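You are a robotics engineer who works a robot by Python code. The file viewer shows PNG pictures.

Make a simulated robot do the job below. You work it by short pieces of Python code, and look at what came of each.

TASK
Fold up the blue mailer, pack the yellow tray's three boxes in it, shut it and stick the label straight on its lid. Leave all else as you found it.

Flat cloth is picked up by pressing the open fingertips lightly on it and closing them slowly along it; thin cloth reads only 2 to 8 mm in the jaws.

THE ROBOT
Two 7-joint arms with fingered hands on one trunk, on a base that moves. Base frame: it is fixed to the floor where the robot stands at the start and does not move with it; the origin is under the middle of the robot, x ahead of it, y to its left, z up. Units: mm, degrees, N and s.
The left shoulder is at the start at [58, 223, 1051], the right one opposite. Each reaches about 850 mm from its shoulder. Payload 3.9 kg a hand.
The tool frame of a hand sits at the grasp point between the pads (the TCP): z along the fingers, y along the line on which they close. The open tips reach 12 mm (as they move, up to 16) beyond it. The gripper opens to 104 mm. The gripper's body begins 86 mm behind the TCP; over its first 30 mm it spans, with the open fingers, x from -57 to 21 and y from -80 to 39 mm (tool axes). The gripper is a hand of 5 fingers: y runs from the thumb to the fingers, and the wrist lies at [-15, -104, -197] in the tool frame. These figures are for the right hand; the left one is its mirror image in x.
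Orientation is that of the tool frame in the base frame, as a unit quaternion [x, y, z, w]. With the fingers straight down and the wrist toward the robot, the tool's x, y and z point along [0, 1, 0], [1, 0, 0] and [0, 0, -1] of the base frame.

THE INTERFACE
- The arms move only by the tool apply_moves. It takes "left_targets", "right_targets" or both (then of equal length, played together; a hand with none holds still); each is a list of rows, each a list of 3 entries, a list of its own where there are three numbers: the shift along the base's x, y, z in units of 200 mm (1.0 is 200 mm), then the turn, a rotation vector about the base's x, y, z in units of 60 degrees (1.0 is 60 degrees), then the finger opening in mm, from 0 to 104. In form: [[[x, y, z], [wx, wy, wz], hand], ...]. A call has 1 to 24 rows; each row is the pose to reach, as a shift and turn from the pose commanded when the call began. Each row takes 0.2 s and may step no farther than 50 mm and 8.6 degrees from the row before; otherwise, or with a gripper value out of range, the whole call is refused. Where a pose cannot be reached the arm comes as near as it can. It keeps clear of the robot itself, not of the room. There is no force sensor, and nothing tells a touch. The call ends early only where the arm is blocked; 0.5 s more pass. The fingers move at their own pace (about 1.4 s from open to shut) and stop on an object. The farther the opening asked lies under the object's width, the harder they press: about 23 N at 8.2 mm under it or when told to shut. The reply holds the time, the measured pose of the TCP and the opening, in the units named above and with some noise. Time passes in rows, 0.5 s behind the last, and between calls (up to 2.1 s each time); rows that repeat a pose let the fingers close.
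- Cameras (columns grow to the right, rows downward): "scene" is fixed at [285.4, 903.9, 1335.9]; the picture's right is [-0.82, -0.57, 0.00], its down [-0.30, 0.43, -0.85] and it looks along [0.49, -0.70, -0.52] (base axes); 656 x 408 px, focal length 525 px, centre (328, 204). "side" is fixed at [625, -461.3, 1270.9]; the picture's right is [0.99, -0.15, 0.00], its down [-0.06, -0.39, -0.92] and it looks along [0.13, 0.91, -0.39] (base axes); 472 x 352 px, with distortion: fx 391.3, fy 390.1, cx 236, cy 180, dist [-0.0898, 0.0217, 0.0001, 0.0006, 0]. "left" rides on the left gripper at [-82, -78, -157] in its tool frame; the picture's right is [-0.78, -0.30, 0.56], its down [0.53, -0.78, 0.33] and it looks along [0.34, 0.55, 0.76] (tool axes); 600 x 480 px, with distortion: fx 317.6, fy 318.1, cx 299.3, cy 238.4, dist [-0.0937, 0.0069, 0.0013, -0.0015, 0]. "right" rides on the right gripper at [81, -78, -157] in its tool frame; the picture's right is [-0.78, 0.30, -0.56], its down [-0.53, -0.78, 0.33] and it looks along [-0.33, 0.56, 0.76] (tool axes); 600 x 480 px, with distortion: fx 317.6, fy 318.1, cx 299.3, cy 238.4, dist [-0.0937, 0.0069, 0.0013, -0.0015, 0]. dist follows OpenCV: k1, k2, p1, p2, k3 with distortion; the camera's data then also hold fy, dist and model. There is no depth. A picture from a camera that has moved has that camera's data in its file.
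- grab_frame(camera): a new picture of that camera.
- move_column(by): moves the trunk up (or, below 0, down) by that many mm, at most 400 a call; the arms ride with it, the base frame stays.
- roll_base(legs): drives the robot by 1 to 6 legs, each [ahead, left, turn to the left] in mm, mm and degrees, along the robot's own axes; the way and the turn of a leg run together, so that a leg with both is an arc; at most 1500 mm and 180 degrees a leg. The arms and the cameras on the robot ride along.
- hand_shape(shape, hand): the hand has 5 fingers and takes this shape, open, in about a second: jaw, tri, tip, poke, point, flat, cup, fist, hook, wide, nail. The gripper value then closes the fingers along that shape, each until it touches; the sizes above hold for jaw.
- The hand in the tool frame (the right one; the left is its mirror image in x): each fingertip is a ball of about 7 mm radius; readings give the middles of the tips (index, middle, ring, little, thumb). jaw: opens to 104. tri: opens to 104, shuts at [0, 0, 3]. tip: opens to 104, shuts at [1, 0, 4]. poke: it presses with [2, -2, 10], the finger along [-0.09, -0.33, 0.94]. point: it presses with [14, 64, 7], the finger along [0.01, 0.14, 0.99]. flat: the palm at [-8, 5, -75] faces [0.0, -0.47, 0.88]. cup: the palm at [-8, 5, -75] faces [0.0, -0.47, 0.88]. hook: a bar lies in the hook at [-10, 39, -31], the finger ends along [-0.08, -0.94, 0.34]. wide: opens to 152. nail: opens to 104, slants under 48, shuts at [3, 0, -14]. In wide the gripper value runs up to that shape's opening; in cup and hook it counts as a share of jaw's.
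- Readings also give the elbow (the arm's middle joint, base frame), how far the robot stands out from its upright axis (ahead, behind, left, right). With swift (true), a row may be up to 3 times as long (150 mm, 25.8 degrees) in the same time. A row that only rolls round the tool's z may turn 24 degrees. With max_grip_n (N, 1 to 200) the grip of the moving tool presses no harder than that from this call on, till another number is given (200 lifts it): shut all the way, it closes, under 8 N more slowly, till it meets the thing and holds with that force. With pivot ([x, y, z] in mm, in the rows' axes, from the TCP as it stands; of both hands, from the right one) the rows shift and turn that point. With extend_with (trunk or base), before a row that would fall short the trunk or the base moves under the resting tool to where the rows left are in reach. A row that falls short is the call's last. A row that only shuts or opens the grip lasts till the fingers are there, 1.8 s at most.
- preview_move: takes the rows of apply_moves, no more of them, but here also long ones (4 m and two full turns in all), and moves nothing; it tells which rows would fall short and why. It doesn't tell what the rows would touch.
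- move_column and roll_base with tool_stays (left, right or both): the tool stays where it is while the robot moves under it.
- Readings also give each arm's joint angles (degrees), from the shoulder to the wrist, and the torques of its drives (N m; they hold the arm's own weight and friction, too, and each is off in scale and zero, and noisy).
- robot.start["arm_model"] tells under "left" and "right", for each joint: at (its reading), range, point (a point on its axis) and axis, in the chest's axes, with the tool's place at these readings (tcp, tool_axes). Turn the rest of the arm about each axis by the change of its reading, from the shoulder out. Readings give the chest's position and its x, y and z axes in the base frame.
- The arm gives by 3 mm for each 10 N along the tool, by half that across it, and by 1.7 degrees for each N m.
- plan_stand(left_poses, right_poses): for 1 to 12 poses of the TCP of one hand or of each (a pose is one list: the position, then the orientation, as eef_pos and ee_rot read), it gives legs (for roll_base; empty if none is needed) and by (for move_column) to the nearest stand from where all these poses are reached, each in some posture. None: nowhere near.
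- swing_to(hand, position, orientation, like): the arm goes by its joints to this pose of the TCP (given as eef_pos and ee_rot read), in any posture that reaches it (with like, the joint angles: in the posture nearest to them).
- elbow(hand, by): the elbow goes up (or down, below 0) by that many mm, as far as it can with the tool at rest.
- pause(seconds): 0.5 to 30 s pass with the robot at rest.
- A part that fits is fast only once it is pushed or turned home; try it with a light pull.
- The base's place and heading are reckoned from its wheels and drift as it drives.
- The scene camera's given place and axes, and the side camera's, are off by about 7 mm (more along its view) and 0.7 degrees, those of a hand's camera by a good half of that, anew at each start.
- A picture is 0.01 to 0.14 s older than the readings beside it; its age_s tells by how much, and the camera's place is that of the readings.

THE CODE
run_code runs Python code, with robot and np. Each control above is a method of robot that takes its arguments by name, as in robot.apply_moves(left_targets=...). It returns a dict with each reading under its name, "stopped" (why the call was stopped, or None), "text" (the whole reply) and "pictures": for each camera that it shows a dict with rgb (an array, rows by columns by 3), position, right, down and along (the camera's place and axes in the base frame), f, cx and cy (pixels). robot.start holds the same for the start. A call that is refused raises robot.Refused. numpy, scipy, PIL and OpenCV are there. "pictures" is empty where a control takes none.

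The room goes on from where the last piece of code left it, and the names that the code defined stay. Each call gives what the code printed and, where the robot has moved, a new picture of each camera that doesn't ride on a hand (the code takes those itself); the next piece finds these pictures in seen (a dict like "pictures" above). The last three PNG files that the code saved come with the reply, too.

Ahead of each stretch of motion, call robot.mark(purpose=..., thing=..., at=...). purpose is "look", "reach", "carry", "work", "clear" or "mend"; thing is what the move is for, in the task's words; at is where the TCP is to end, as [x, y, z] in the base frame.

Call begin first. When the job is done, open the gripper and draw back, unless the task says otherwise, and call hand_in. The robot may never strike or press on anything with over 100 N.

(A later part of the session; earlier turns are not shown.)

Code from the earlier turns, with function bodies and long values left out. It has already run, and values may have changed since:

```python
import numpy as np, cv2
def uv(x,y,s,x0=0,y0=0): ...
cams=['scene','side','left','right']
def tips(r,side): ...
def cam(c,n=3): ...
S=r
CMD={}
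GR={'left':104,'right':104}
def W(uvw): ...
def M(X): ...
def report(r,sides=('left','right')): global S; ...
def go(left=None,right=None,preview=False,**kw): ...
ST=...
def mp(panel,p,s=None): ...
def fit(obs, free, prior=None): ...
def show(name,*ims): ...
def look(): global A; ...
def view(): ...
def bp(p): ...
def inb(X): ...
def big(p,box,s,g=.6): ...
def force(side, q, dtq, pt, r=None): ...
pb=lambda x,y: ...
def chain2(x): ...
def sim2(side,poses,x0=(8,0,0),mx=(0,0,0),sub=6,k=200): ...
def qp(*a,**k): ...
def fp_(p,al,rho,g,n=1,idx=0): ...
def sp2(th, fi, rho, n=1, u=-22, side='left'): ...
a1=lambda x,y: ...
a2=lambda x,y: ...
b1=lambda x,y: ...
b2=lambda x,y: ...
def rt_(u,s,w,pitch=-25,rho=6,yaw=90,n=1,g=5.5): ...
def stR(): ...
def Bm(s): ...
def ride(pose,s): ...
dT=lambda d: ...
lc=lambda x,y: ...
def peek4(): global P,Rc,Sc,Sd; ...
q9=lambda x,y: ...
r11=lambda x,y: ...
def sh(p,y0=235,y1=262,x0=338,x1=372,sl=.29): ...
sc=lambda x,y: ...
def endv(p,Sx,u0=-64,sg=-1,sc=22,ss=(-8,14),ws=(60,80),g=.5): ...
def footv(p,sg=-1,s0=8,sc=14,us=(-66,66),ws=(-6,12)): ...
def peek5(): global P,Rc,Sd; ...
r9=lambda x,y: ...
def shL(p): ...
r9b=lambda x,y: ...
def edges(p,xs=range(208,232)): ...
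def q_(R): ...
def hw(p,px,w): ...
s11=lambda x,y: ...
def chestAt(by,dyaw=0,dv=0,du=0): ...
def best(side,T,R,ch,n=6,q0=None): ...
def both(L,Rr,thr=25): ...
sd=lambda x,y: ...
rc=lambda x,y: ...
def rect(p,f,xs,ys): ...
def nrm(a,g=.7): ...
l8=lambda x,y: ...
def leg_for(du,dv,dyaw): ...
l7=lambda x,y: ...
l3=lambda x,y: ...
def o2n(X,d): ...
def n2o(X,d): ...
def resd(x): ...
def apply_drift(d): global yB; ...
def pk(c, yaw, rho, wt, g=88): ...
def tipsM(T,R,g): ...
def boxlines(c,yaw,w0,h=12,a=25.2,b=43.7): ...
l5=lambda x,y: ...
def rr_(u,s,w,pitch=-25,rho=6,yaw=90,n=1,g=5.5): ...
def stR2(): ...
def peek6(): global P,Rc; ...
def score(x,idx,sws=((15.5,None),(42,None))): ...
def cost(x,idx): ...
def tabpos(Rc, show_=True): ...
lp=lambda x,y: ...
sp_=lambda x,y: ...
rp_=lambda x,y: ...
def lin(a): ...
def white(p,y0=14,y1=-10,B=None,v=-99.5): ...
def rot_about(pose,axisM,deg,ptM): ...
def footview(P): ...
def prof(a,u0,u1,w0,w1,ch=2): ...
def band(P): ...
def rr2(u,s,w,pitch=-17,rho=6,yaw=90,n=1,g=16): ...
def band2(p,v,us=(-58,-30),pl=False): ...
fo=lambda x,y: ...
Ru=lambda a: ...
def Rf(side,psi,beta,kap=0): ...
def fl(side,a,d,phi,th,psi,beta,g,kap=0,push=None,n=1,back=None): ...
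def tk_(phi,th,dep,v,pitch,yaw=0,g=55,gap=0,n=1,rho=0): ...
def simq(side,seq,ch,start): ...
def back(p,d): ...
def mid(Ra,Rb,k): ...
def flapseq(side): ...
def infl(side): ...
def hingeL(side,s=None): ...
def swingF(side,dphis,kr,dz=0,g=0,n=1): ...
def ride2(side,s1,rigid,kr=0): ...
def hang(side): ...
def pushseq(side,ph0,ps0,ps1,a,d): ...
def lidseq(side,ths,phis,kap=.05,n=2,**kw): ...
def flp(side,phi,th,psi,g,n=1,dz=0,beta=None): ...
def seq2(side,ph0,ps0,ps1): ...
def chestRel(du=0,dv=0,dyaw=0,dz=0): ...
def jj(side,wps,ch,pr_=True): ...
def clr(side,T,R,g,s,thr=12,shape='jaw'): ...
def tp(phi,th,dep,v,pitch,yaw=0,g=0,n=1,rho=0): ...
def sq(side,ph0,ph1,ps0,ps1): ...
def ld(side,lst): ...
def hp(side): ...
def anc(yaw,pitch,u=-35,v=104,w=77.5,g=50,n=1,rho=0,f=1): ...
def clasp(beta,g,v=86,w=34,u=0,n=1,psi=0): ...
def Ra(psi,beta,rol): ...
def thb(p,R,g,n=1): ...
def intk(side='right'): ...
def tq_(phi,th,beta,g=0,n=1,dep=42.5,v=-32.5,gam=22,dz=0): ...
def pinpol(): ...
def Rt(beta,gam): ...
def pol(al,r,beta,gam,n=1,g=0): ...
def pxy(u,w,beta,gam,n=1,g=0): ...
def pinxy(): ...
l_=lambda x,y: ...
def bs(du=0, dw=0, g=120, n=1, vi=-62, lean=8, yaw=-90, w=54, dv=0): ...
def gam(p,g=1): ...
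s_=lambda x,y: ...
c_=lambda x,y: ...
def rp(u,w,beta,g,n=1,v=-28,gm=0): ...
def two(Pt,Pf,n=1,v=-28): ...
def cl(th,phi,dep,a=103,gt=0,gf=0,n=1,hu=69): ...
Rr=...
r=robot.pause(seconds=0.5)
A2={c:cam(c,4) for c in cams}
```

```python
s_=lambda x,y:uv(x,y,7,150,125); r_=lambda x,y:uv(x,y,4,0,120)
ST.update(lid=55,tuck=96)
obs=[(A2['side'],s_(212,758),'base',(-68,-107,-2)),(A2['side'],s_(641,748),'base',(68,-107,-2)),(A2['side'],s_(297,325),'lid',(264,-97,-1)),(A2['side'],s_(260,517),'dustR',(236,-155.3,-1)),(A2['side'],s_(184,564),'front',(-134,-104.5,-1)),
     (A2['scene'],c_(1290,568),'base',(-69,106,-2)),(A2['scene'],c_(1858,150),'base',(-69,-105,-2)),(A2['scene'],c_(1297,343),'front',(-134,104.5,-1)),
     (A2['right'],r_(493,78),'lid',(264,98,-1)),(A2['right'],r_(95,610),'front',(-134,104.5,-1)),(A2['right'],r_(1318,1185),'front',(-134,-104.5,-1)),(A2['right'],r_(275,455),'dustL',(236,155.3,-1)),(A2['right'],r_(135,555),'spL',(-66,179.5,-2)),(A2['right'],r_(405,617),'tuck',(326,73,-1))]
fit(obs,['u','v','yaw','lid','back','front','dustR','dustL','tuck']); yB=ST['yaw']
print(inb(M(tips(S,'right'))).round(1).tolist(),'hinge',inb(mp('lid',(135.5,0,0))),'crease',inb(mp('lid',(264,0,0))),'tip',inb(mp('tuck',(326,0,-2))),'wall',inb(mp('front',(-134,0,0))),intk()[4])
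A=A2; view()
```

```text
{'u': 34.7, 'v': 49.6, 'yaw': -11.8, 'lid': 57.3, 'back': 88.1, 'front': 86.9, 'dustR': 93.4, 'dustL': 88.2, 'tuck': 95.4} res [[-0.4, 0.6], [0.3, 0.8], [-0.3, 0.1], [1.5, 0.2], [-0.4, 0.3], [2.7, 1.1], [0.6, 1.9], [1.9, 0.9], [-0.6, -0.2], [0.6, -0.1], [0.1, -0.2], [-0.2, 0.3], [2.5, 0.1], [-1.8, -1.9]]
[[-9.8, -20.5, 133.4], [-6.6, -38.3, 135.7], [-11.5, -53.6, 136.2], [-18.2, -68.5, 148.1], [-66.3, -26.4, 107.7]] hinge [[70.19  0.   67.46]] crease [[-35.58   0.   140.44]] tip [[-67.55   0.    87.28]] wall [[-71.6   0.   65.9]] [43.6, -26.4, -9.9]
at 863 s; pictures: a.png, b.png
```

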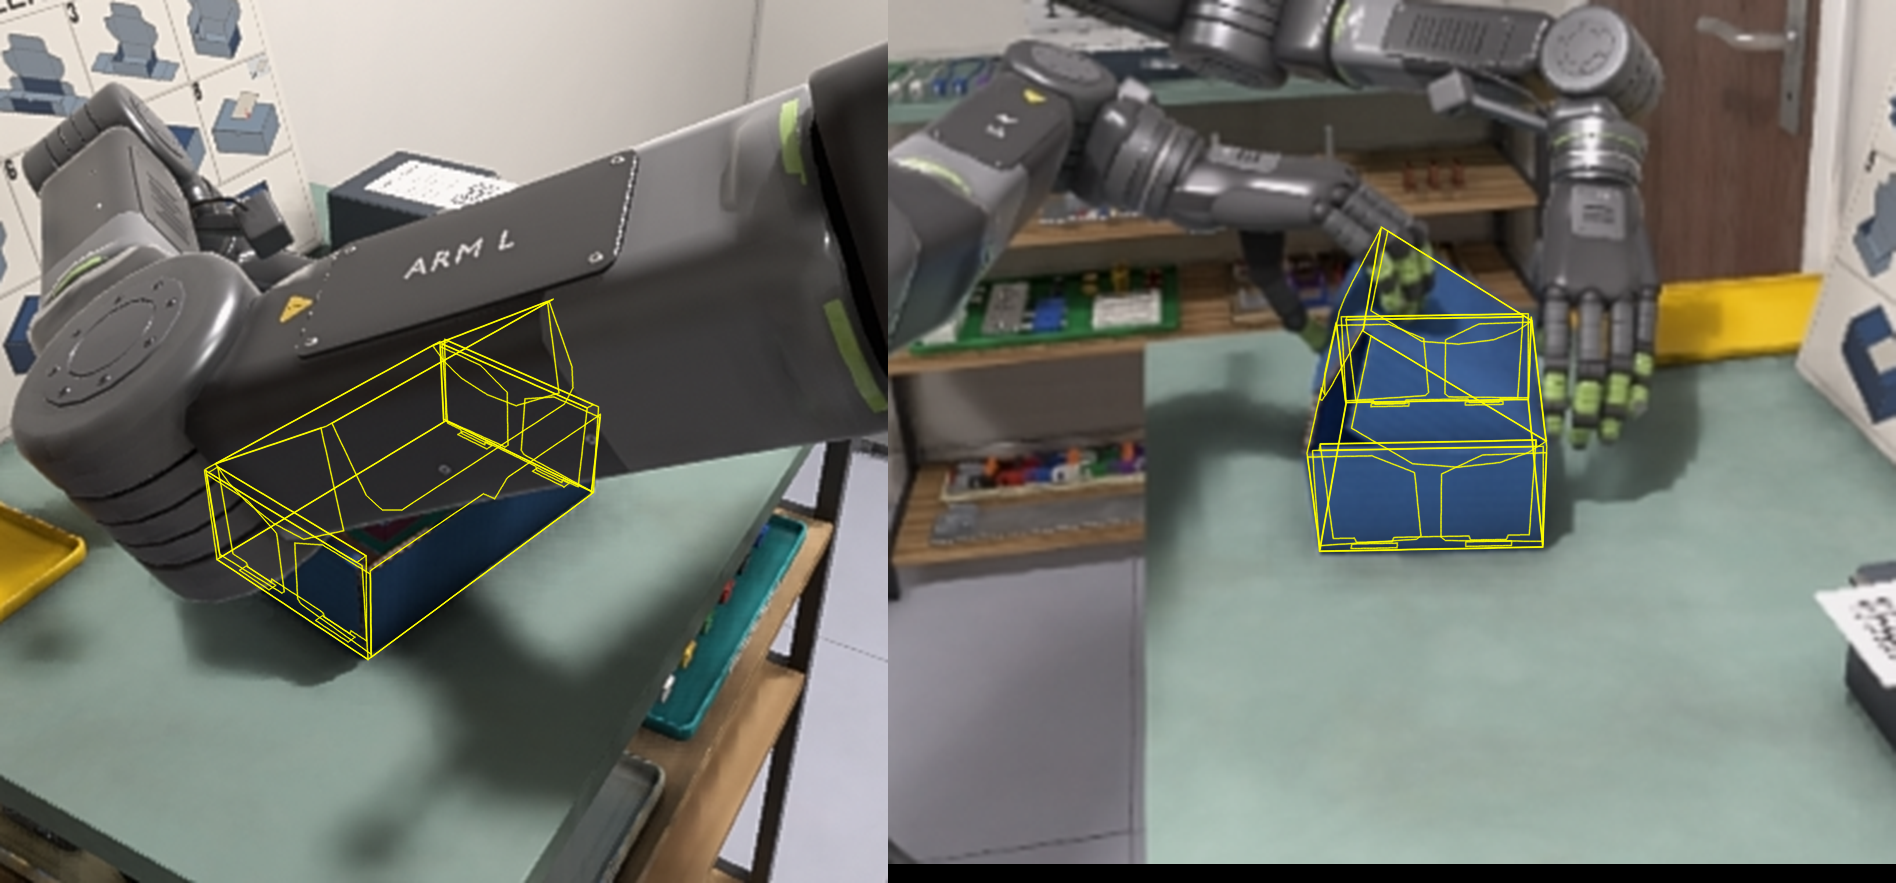

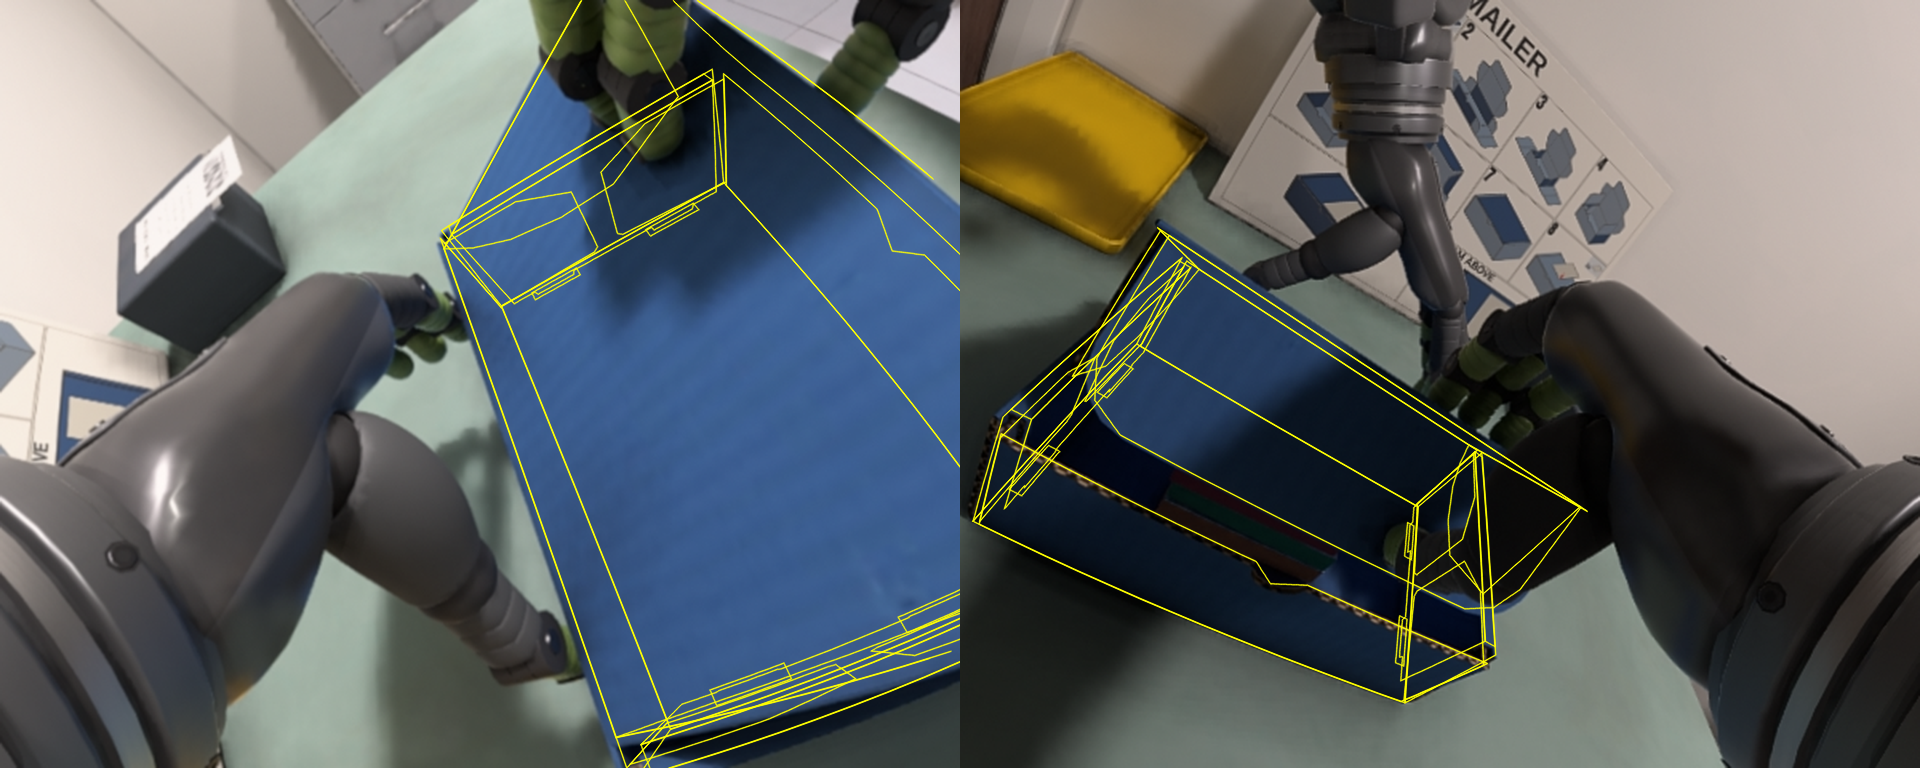

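```python
g7=GR['right']
w7=cl(62,103,37,n=2,hu=70.5); w8=cl(68,101,34,n=2,hu=70.5)
w7=(w7[0],w7[1],g7,2); w8=(w8[0],w8[1],g7,2)
r=go(right=[w7,w8]); ST.update(lid=69,tuck=98); look(); print(inb(M(tips(S,'right'))).round(1).tolist(),inb(M(tips(S,'left')))[[0,4]].round(1).tolist(),intk()[4])
```

```text
(62, 103) Pf [-16. 124.] Pt [-62.  95.] g 39 tip [-61.  68.]
(68, 101) Pf [-22. 114.] Pt [-64.  84.] g 37 tip [-62.  55.]
left tcp [113.76  36.43  53.81] err [-0.13 -0.5   0.9 ] 0.6deg g 117.4 q [ 56.  37. -53.  62.  94. -76. -58.] tq [16.92, 3.03, 5.24, 3.83, 1.25, -0.32, -0.22]
   tips [[96.3, -29.3, 55.1], [114.0, -30.7, 52.2], [130.5, -35.7, 54.5], [148.8, -34.6, 71.1], [125.4, 102.9, 57.4]]
right tcp [-15.27  30.99 105.21] err [-0.04 -0.46  1.96] 0.3deg g 45.2 q [  60.   -1. -101.  101.  -13.  -89.   94.] tq [11.77, -0.52, 5.18, 2.99, -0.67, 0.24, 0.03]
   tips [[11.7, 31.1, 118.4], [9.6, 14.3, 119.4], [1.3, -0.5, 120.9], [-8.5, -13.7, 129.9], [-39.2, 36.0, 85.5]]
  >> right joints allow a turn about the tool's z of: [50.0, -130.0]
[[-18.7, -22.8, 118.4], [-17.3, -39.7, 119.4], [-22.4, -55.9, 120.9], [-29.3, -70.8, 129.9], [-69.5, -28.5, 85.5]] [[76.5, -64.6, 55.1], [77.8, 70.7, 57.4]] [36.3, -28.5, -11.4]
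at 864 s; pictures: scene, side, a.png, b.png
```

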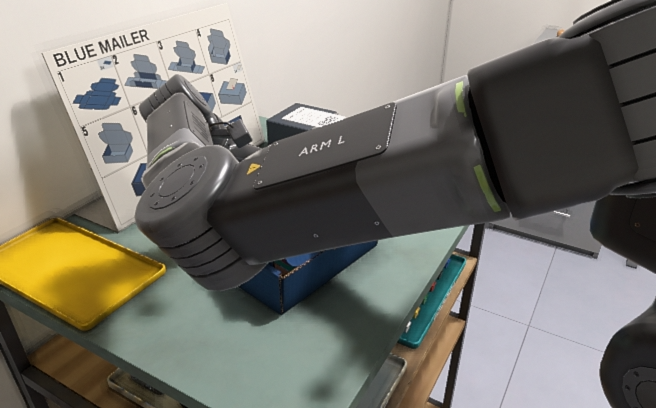

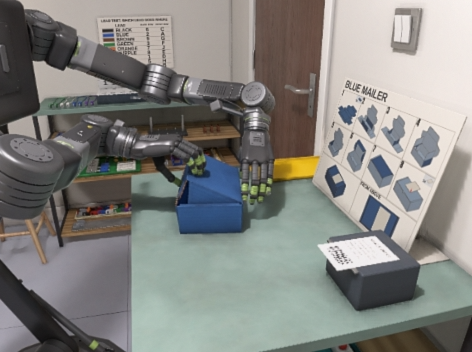

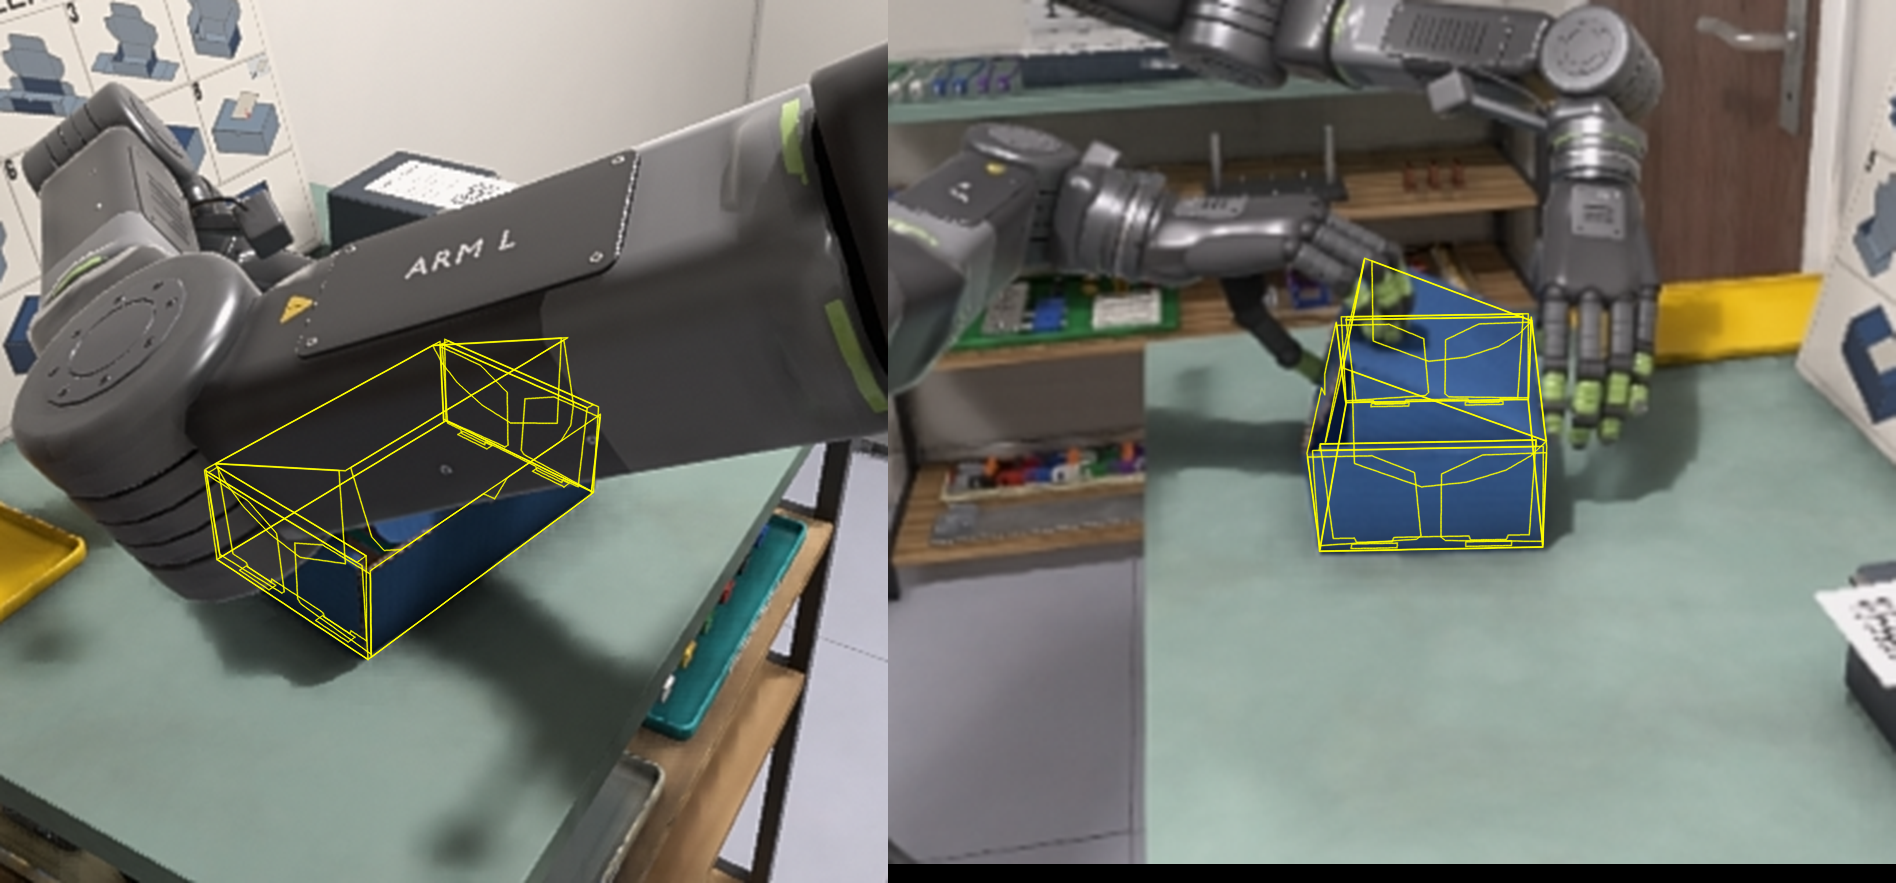

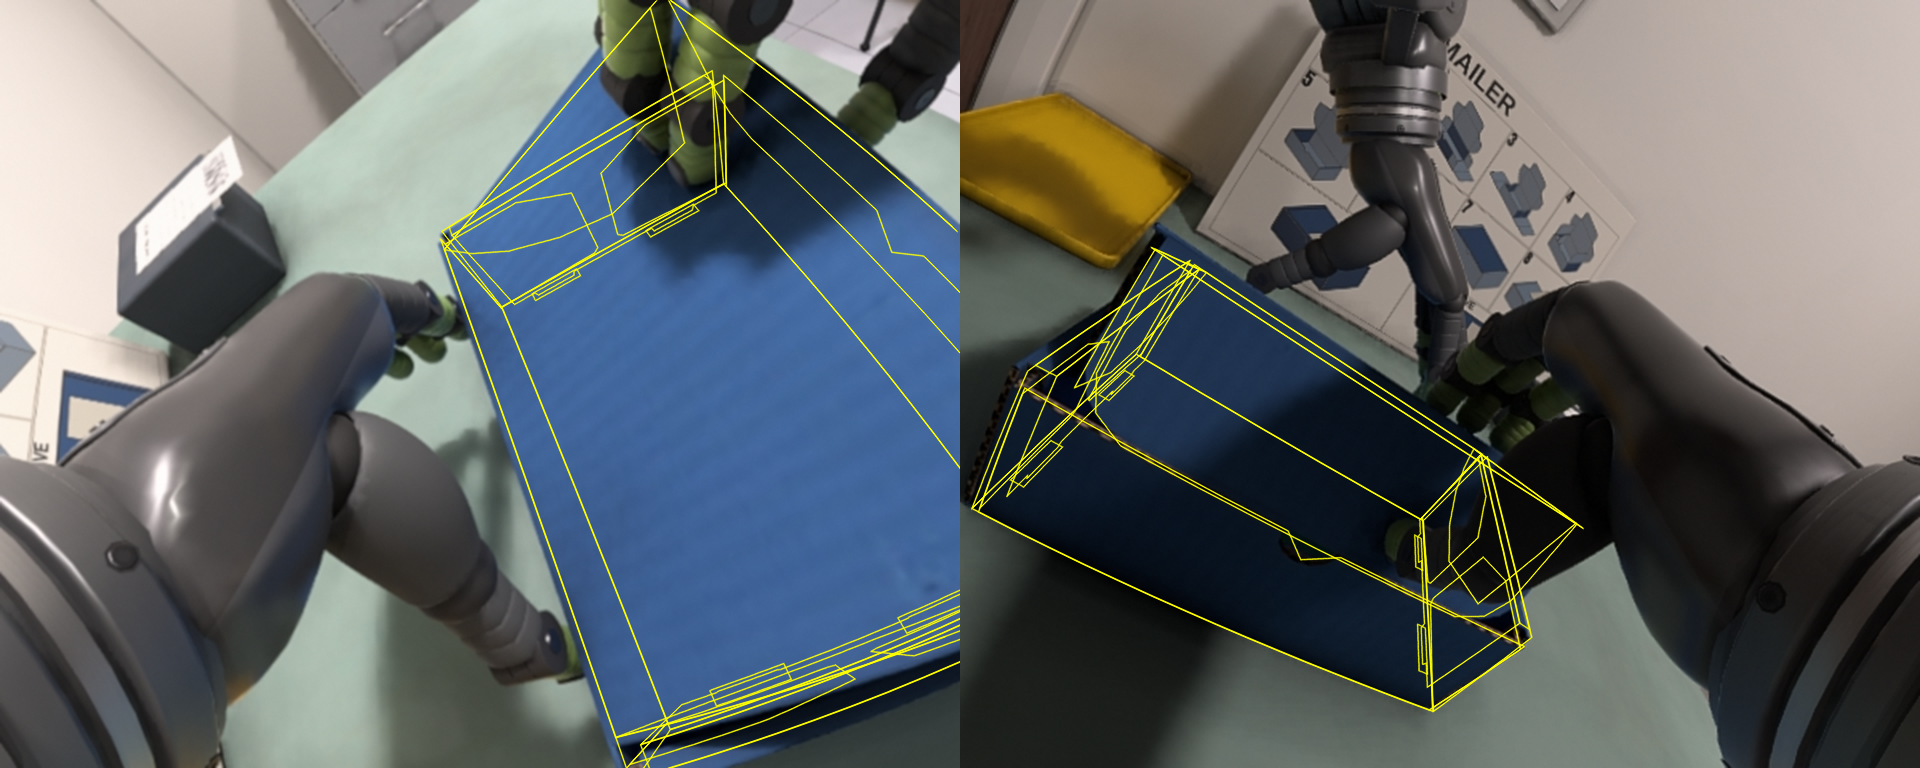

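```python
A2={c:cam(c,4) for c in cams}
show('a.png',big(A2['side'],(150,125,290,245),7,0.6),big(A2['scene'],(230,220,400,330),6,0.6))
show('b.png',big(A2['right'],(0,120,400,460),4,0.4))
```

```text
at 864 s; pictures: a.png, b.png
```

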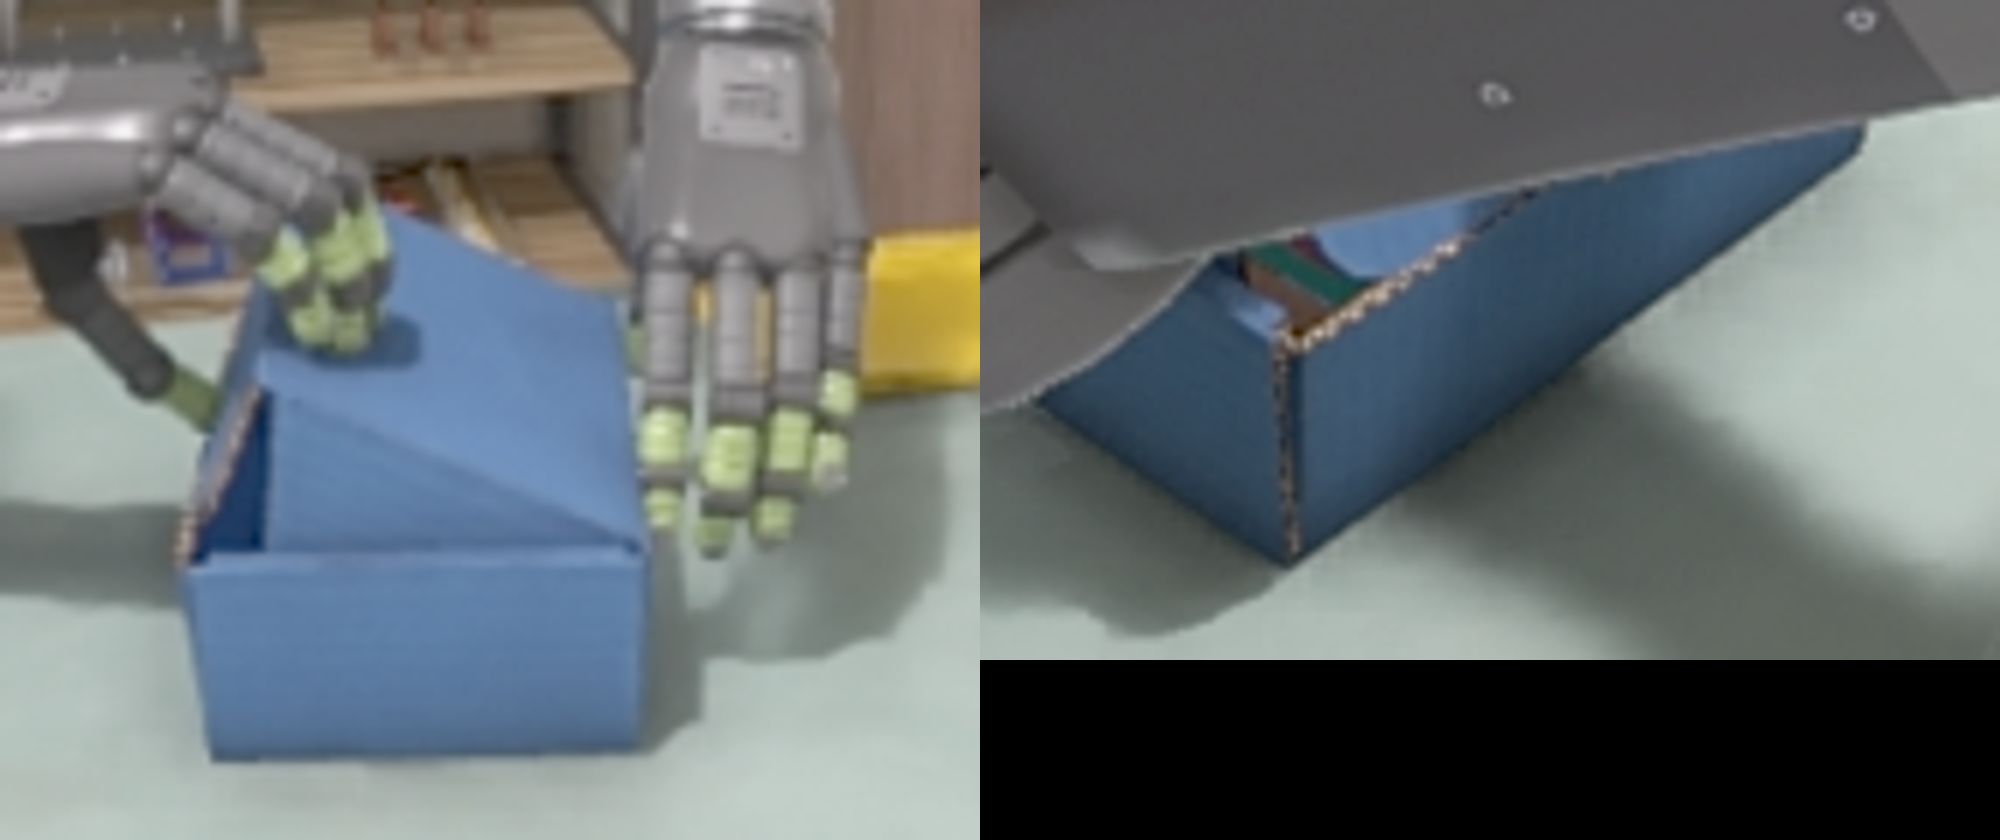

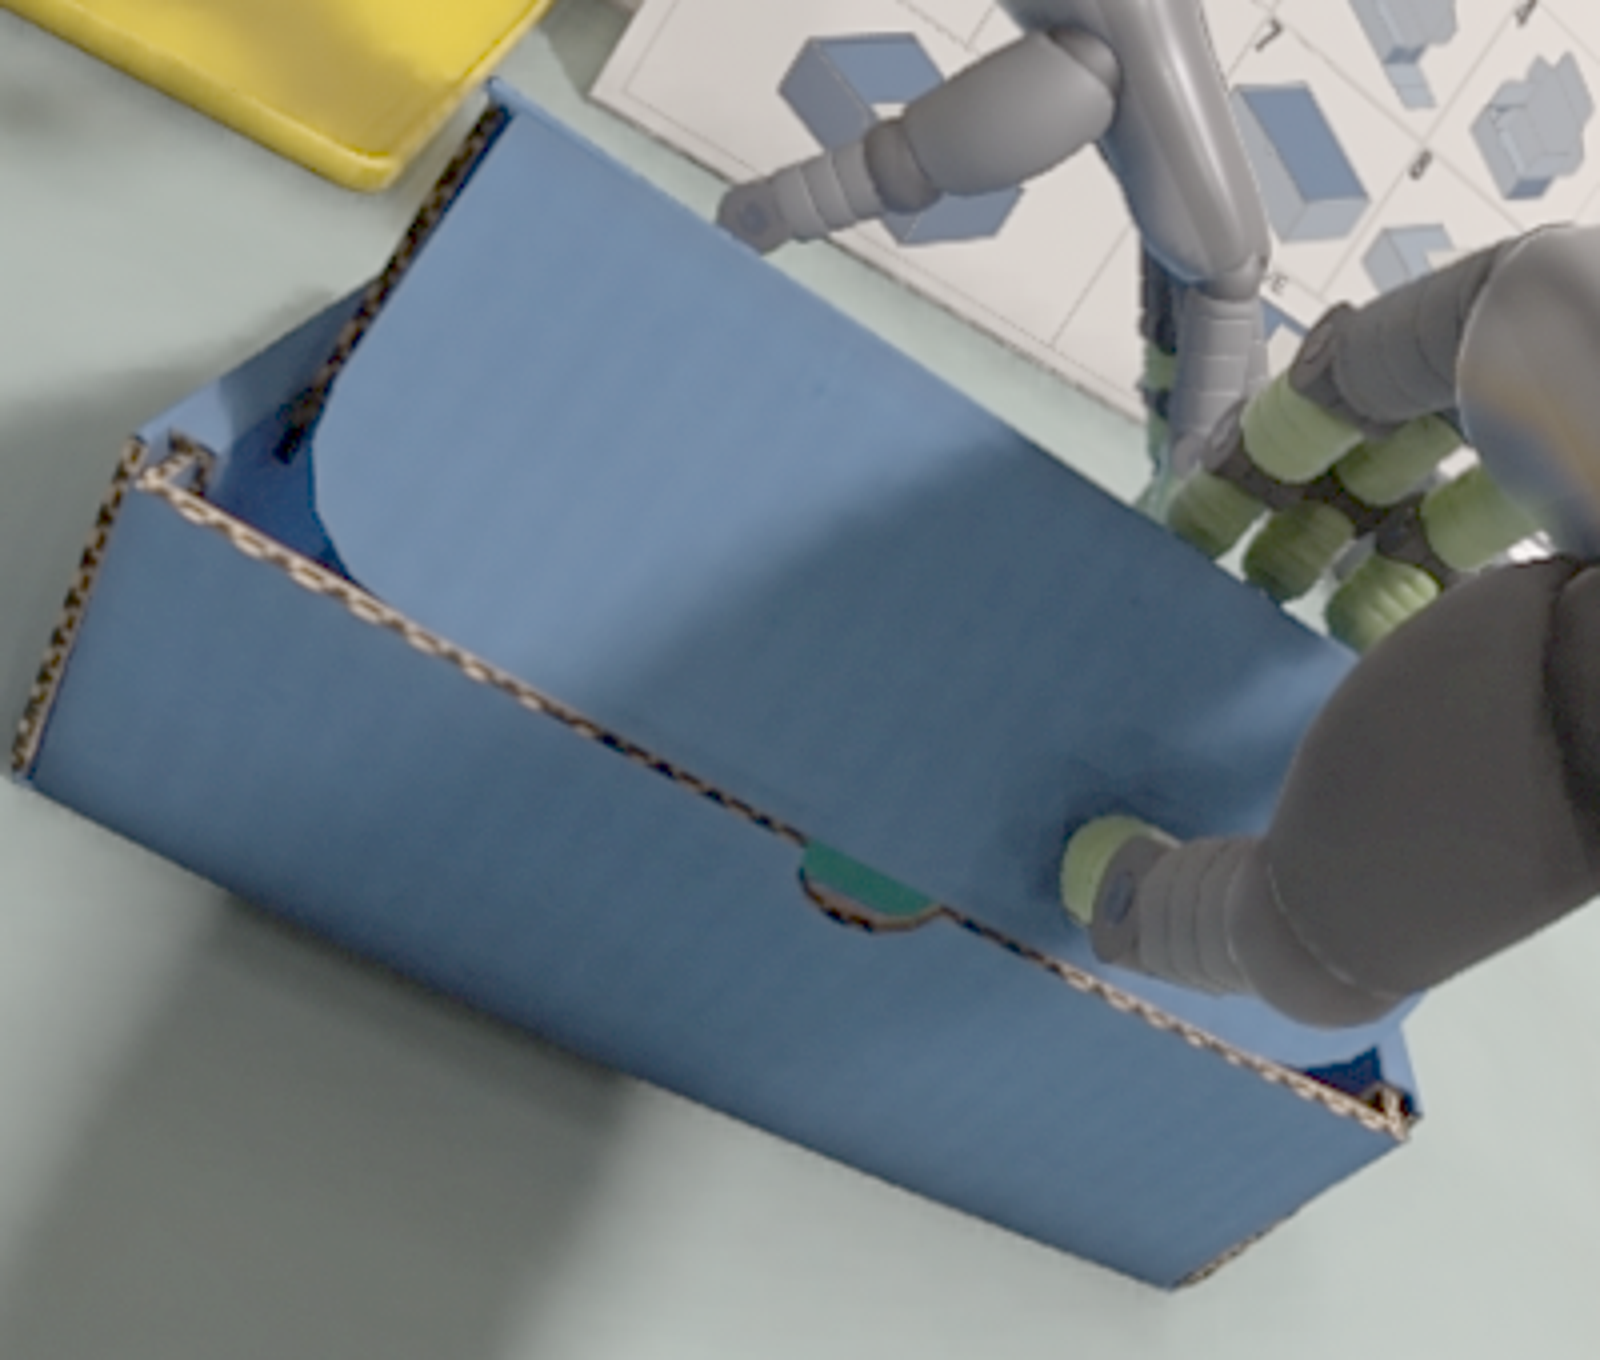

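```python
ST.update(lid=66,tuck=96)
obs=[(A2['side'],s_(212,758),'base',(-68,-107,-2)),(A2['side'],s_(641,748),'base',(68,-107,-2)),(A2['side'],s_(263,388),'lid',(264,-97,-1)),(A2['side'],s_(181,564),'front',(-134,-104.5,-1)),
     (A2['scene'],c_(1290,568),'base',(-69,106,-2)),(A2['scene'],c_(1858,152),'base',(-69,-105,-2)),(A2['scene'],c_(1297,345),'front',(-134,104.5,-1)),(A2['scene'],c_(1352,275),'tuck',(320,85,-1)),
     (A2['right'],r_(490,85),'lid',(264,98,-1)),(A2['right'],r_(143,480),'front',(-134,104.5,-1)),(A2['right'],r_(1402,1133),'front',(-134,-104.5,-1)),(A2['right'],r_(283,460),'dustL',(236,155.3,-1)),(A2['right'],r_(180,432),'spL',(-66,179.5,-2)),(A2['right'],r_(400,615),'tuck',(326,73,-1))]
fit(obs,['u','v','yaw','lid','back','front','dustL','tuck']); yB=ST['yaw']
print(inb(M(tips(S,'right'))).round(1).tolist(),'hinge',inb(mp('lid',(135.5,0,0))),'crease',inb(mp('lid',(264,0,0))),'tip',inb(mp('tuck',(326,0,-2))),'wall',inb(mp('front',(-134,0,0))),intk()[4])
```

```text
{'u': 34.9, 'v': 51.5, 'yaw': -11.8, 'lid': 67.7, 'back': 87.2, 'front': 87.8, 'dustL': 89.0, 'tuck': 94.2} res [[-0.4, 0.1], [0.1, 0.3], [0.3, -1.0], [0.5, -0.1], [1.9, 1.9], [-0.0, 2.1], [0.5, 0.9], [-1.2, 1.4], [-0.7, -0.2], [0.8, 0.6], [0.3, -0.0], [0.2, -0.4], [3.5, 0.6], [-2.1, -1.1]]
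[[-18.5, -24.7, 118.4], [-17.1, -41.6, 119.4], [-22.2, -57.7, 120.9], [-29.1, -72.7, 129.9], [-69.3, -30.3, 85.5]] hinge [[71.25  0.   67.42]] crease [[-45.17   0.   121.82]] tip [[-69.13   0.    64.6 ]] wall [[-70.53   0.    65.95]] [42.6, -30.3, -8.6]
at 864 s; pictures: none, as the robot has not moved
```

```python
T0=inb(M(CMD['right'][0]))[0]; tq0=np.array(S['right_joint torques'])
r=go(right=[(bp(T0+[4.5,0,-2]),None,None,2),(bp(T0+[4,0,-10.5]),None,None,2)])
print(inb(M(tips(S,'right'))).round(1).tolist(),force('right',S['right_joint angles'],np.array(S['right_joint torques'])-tq0,[0,0,3]))
ST.update(lid=73,tuck=95); A2={c:cam(c,3) for c in cams}
show('a.png',big(A2['side'],(150,125,290,245),7,0.6),big(A2['scene'],(230,220,400,330),6,0.6))
show('b.png',big(A2['right'],(0,120,400,460),4,0.4))
```

```text
left tcp [113.56  36.44  53.51] err [-0.33 -0.48  0.6 ] 0.6deg g 120.0 q [ 56.  37. -53.  62.  94. -76. -58.] tq [17.46, 2.97, 5.64, 3.94, 1.23, -0.26, -0.1]
   tips [[96.2, -29.0, 55.1], [113.7, -30.6, 51.7], [130.2, -35.7, 54.1], [148.5, -34.7, 70.7], [125.9, 103.3, 57.0]]
right tcp [-13.29  31.83  94.01] err [-1.98  1.19  1.26] 0.3deg g 43.8 q [  59.   -1. -102.   99.  -14.  -88.   94.] tq [12.24, -0.89, 4.59, 2.24, -0.8, 0.07, 0.12]
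   tips [[10.9, 32.3, 106.4], [11.1, 16.3, 107.3], [3.2, 0.3, 109.8], [-6.6, -12.8, 118.7], [-36.3, 36.8, 74.9]]
  >> right joints allow a turn about the tool's z of: [50.0, -130.0]
[[-19.5, -23.6, 106.4], [-16.1, -39.3, 107.3], [-20.5, -56.5, 109.8], [-27.5, -71.4, 118.7], [-66.7, -29.0, 74.9]] (array([-1.4, -0. ,  0.5]), array([ 0.3, -0.5, -0.7, -0.4, -0.1, -0.2,  0.1]))
at 865 s; pictures: scene, side, a.png, b.png
```

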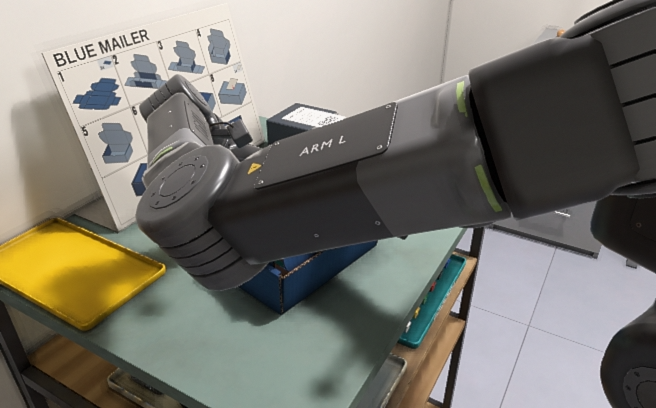

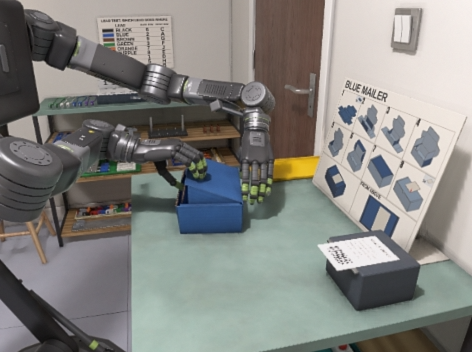

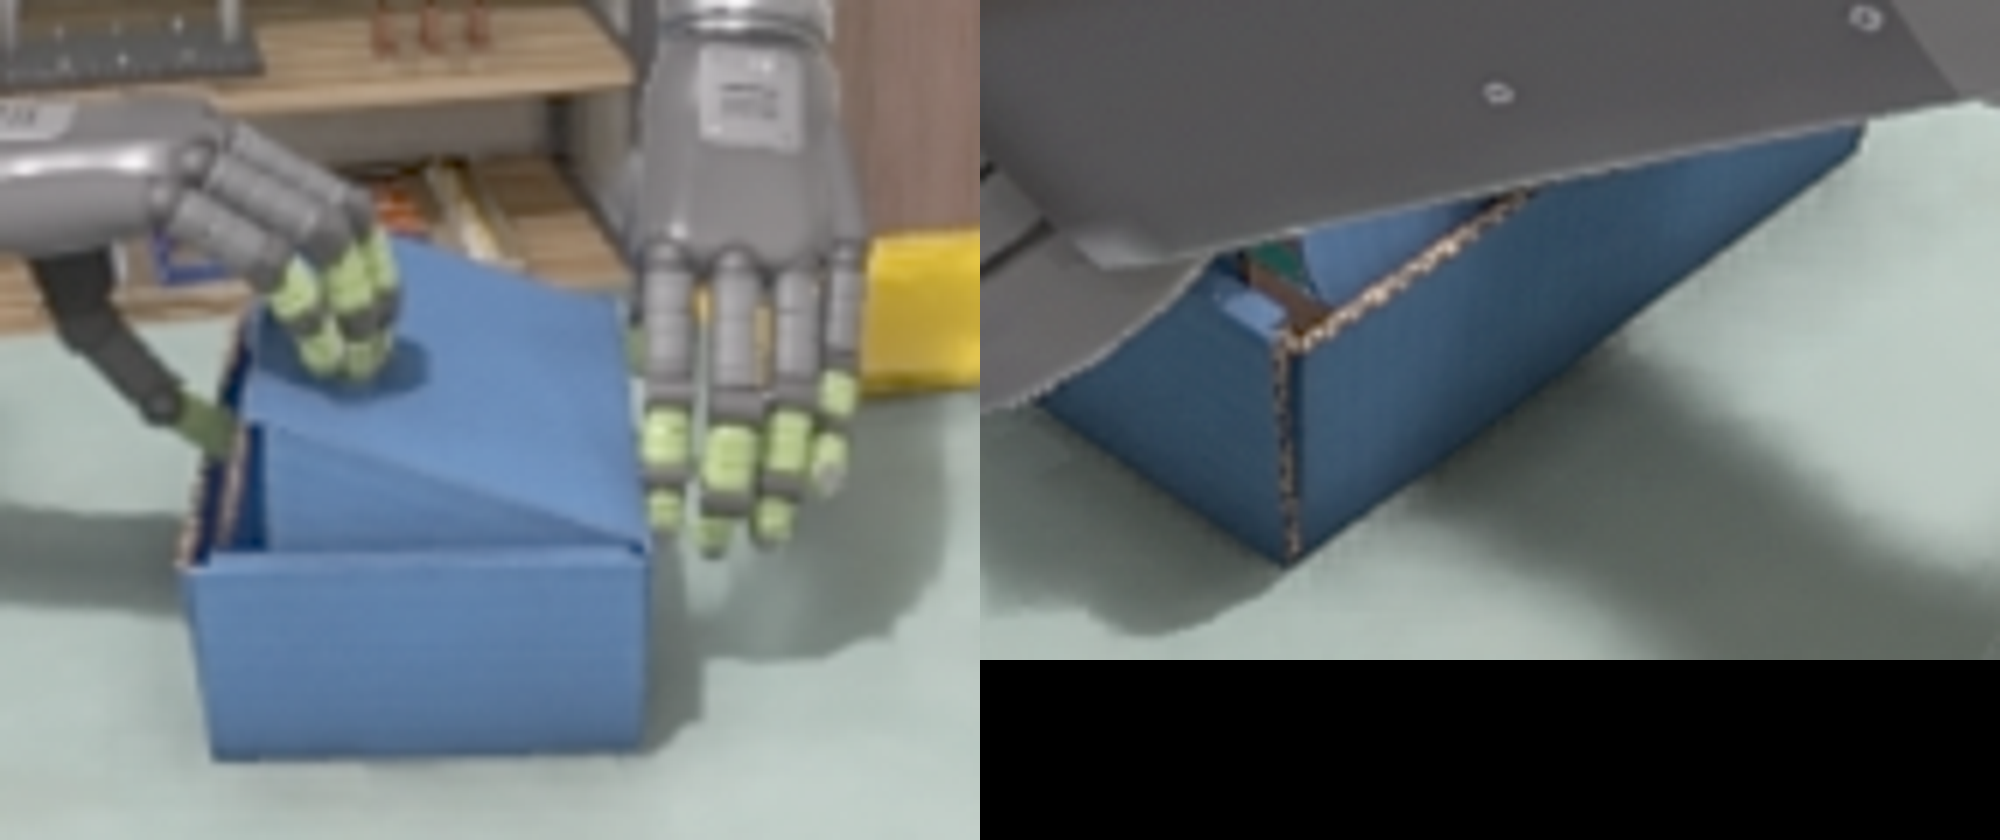

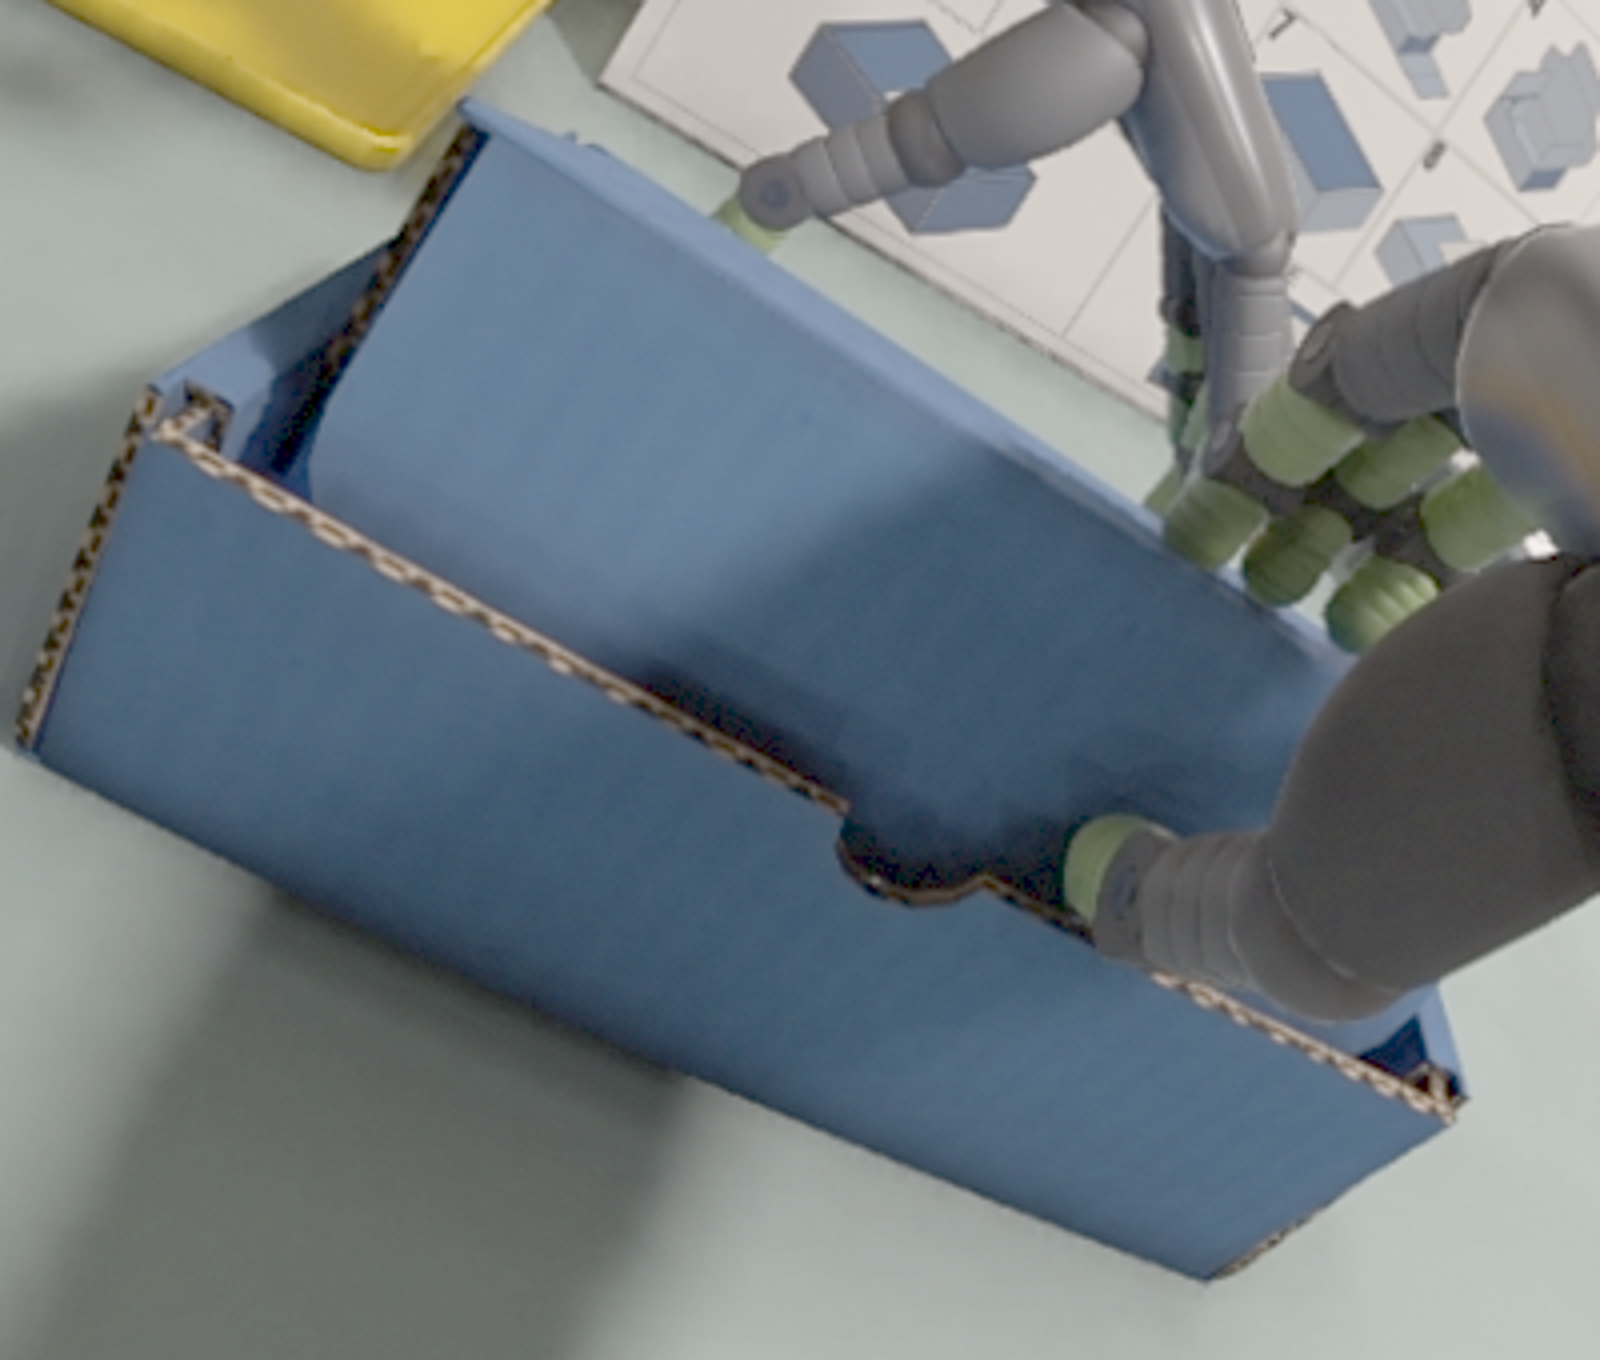

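```python
Rr=[two([-77,84],[-20,104.5],2),two([-92,85],[-27,92],2),two([-100,83],[-32,80],2),two([-102,80],[-33.5,72.5],2)]
Rr=[(w[0],w[1],g_,w[3]) for w,g_ in zip(Rr,(46,50,54,54))]
robot.mark(purpose='work',thing='blue mailer (press the lid shut)',at=[float(x) for x in W(Rr[-1][0])])
r=go(right=Rr)
print(inb(M(tips(S,'right'))).round(1).tolist())
ST.update(lid=94,tuck=85); look()
```

```text
left tcp [114.53  37.26  53.51] err [0.64 0.34 0.6 ] 0.4deg g 122.2 q [ 56.  37. -53.  62.  94. -76. -58.] tq [18.27, 3.09, 5.91, 2.95, 0.83, 0.42, -0.22]
   tips [[96.1, -28.2, 55.9], [114.5, -29.8, 51.9], [131.0, -34.9, 54.2], [149.3, -33.9, 70.8], [126.4, 102.9, 56.6]]
right tcp [-34.51  37.25  82.51] err [ 1.65 -0.46  1.86] 0.3deg g 54.0 q [ 66.  -4. -87.  89.  37. -87.  76.] tq [13.12, -1.77, 4.28, 3.89, -0.04, 0.18, 0.12]
   tips [[-2.6, 36.8, 74.7], [-2.2, 19.3, 74.4], [-7.7, 4.3, 78.2], [-9.6, -11.2, 90.4], [-70.5, 44.0, 84.0]]
  >> right joints allow a turn about the tool's z of: [50.0, -130.0]
[[-33.7, -22.0, 74.7], [-29.7, -39.1, 74.4], [-32.0, -54.9, 78.2], [-30.7, -70.4, 90.4], [-101.6, -28.8, 84.0]]
at 867 s; pictures: scene, side, a.png, b.png
```

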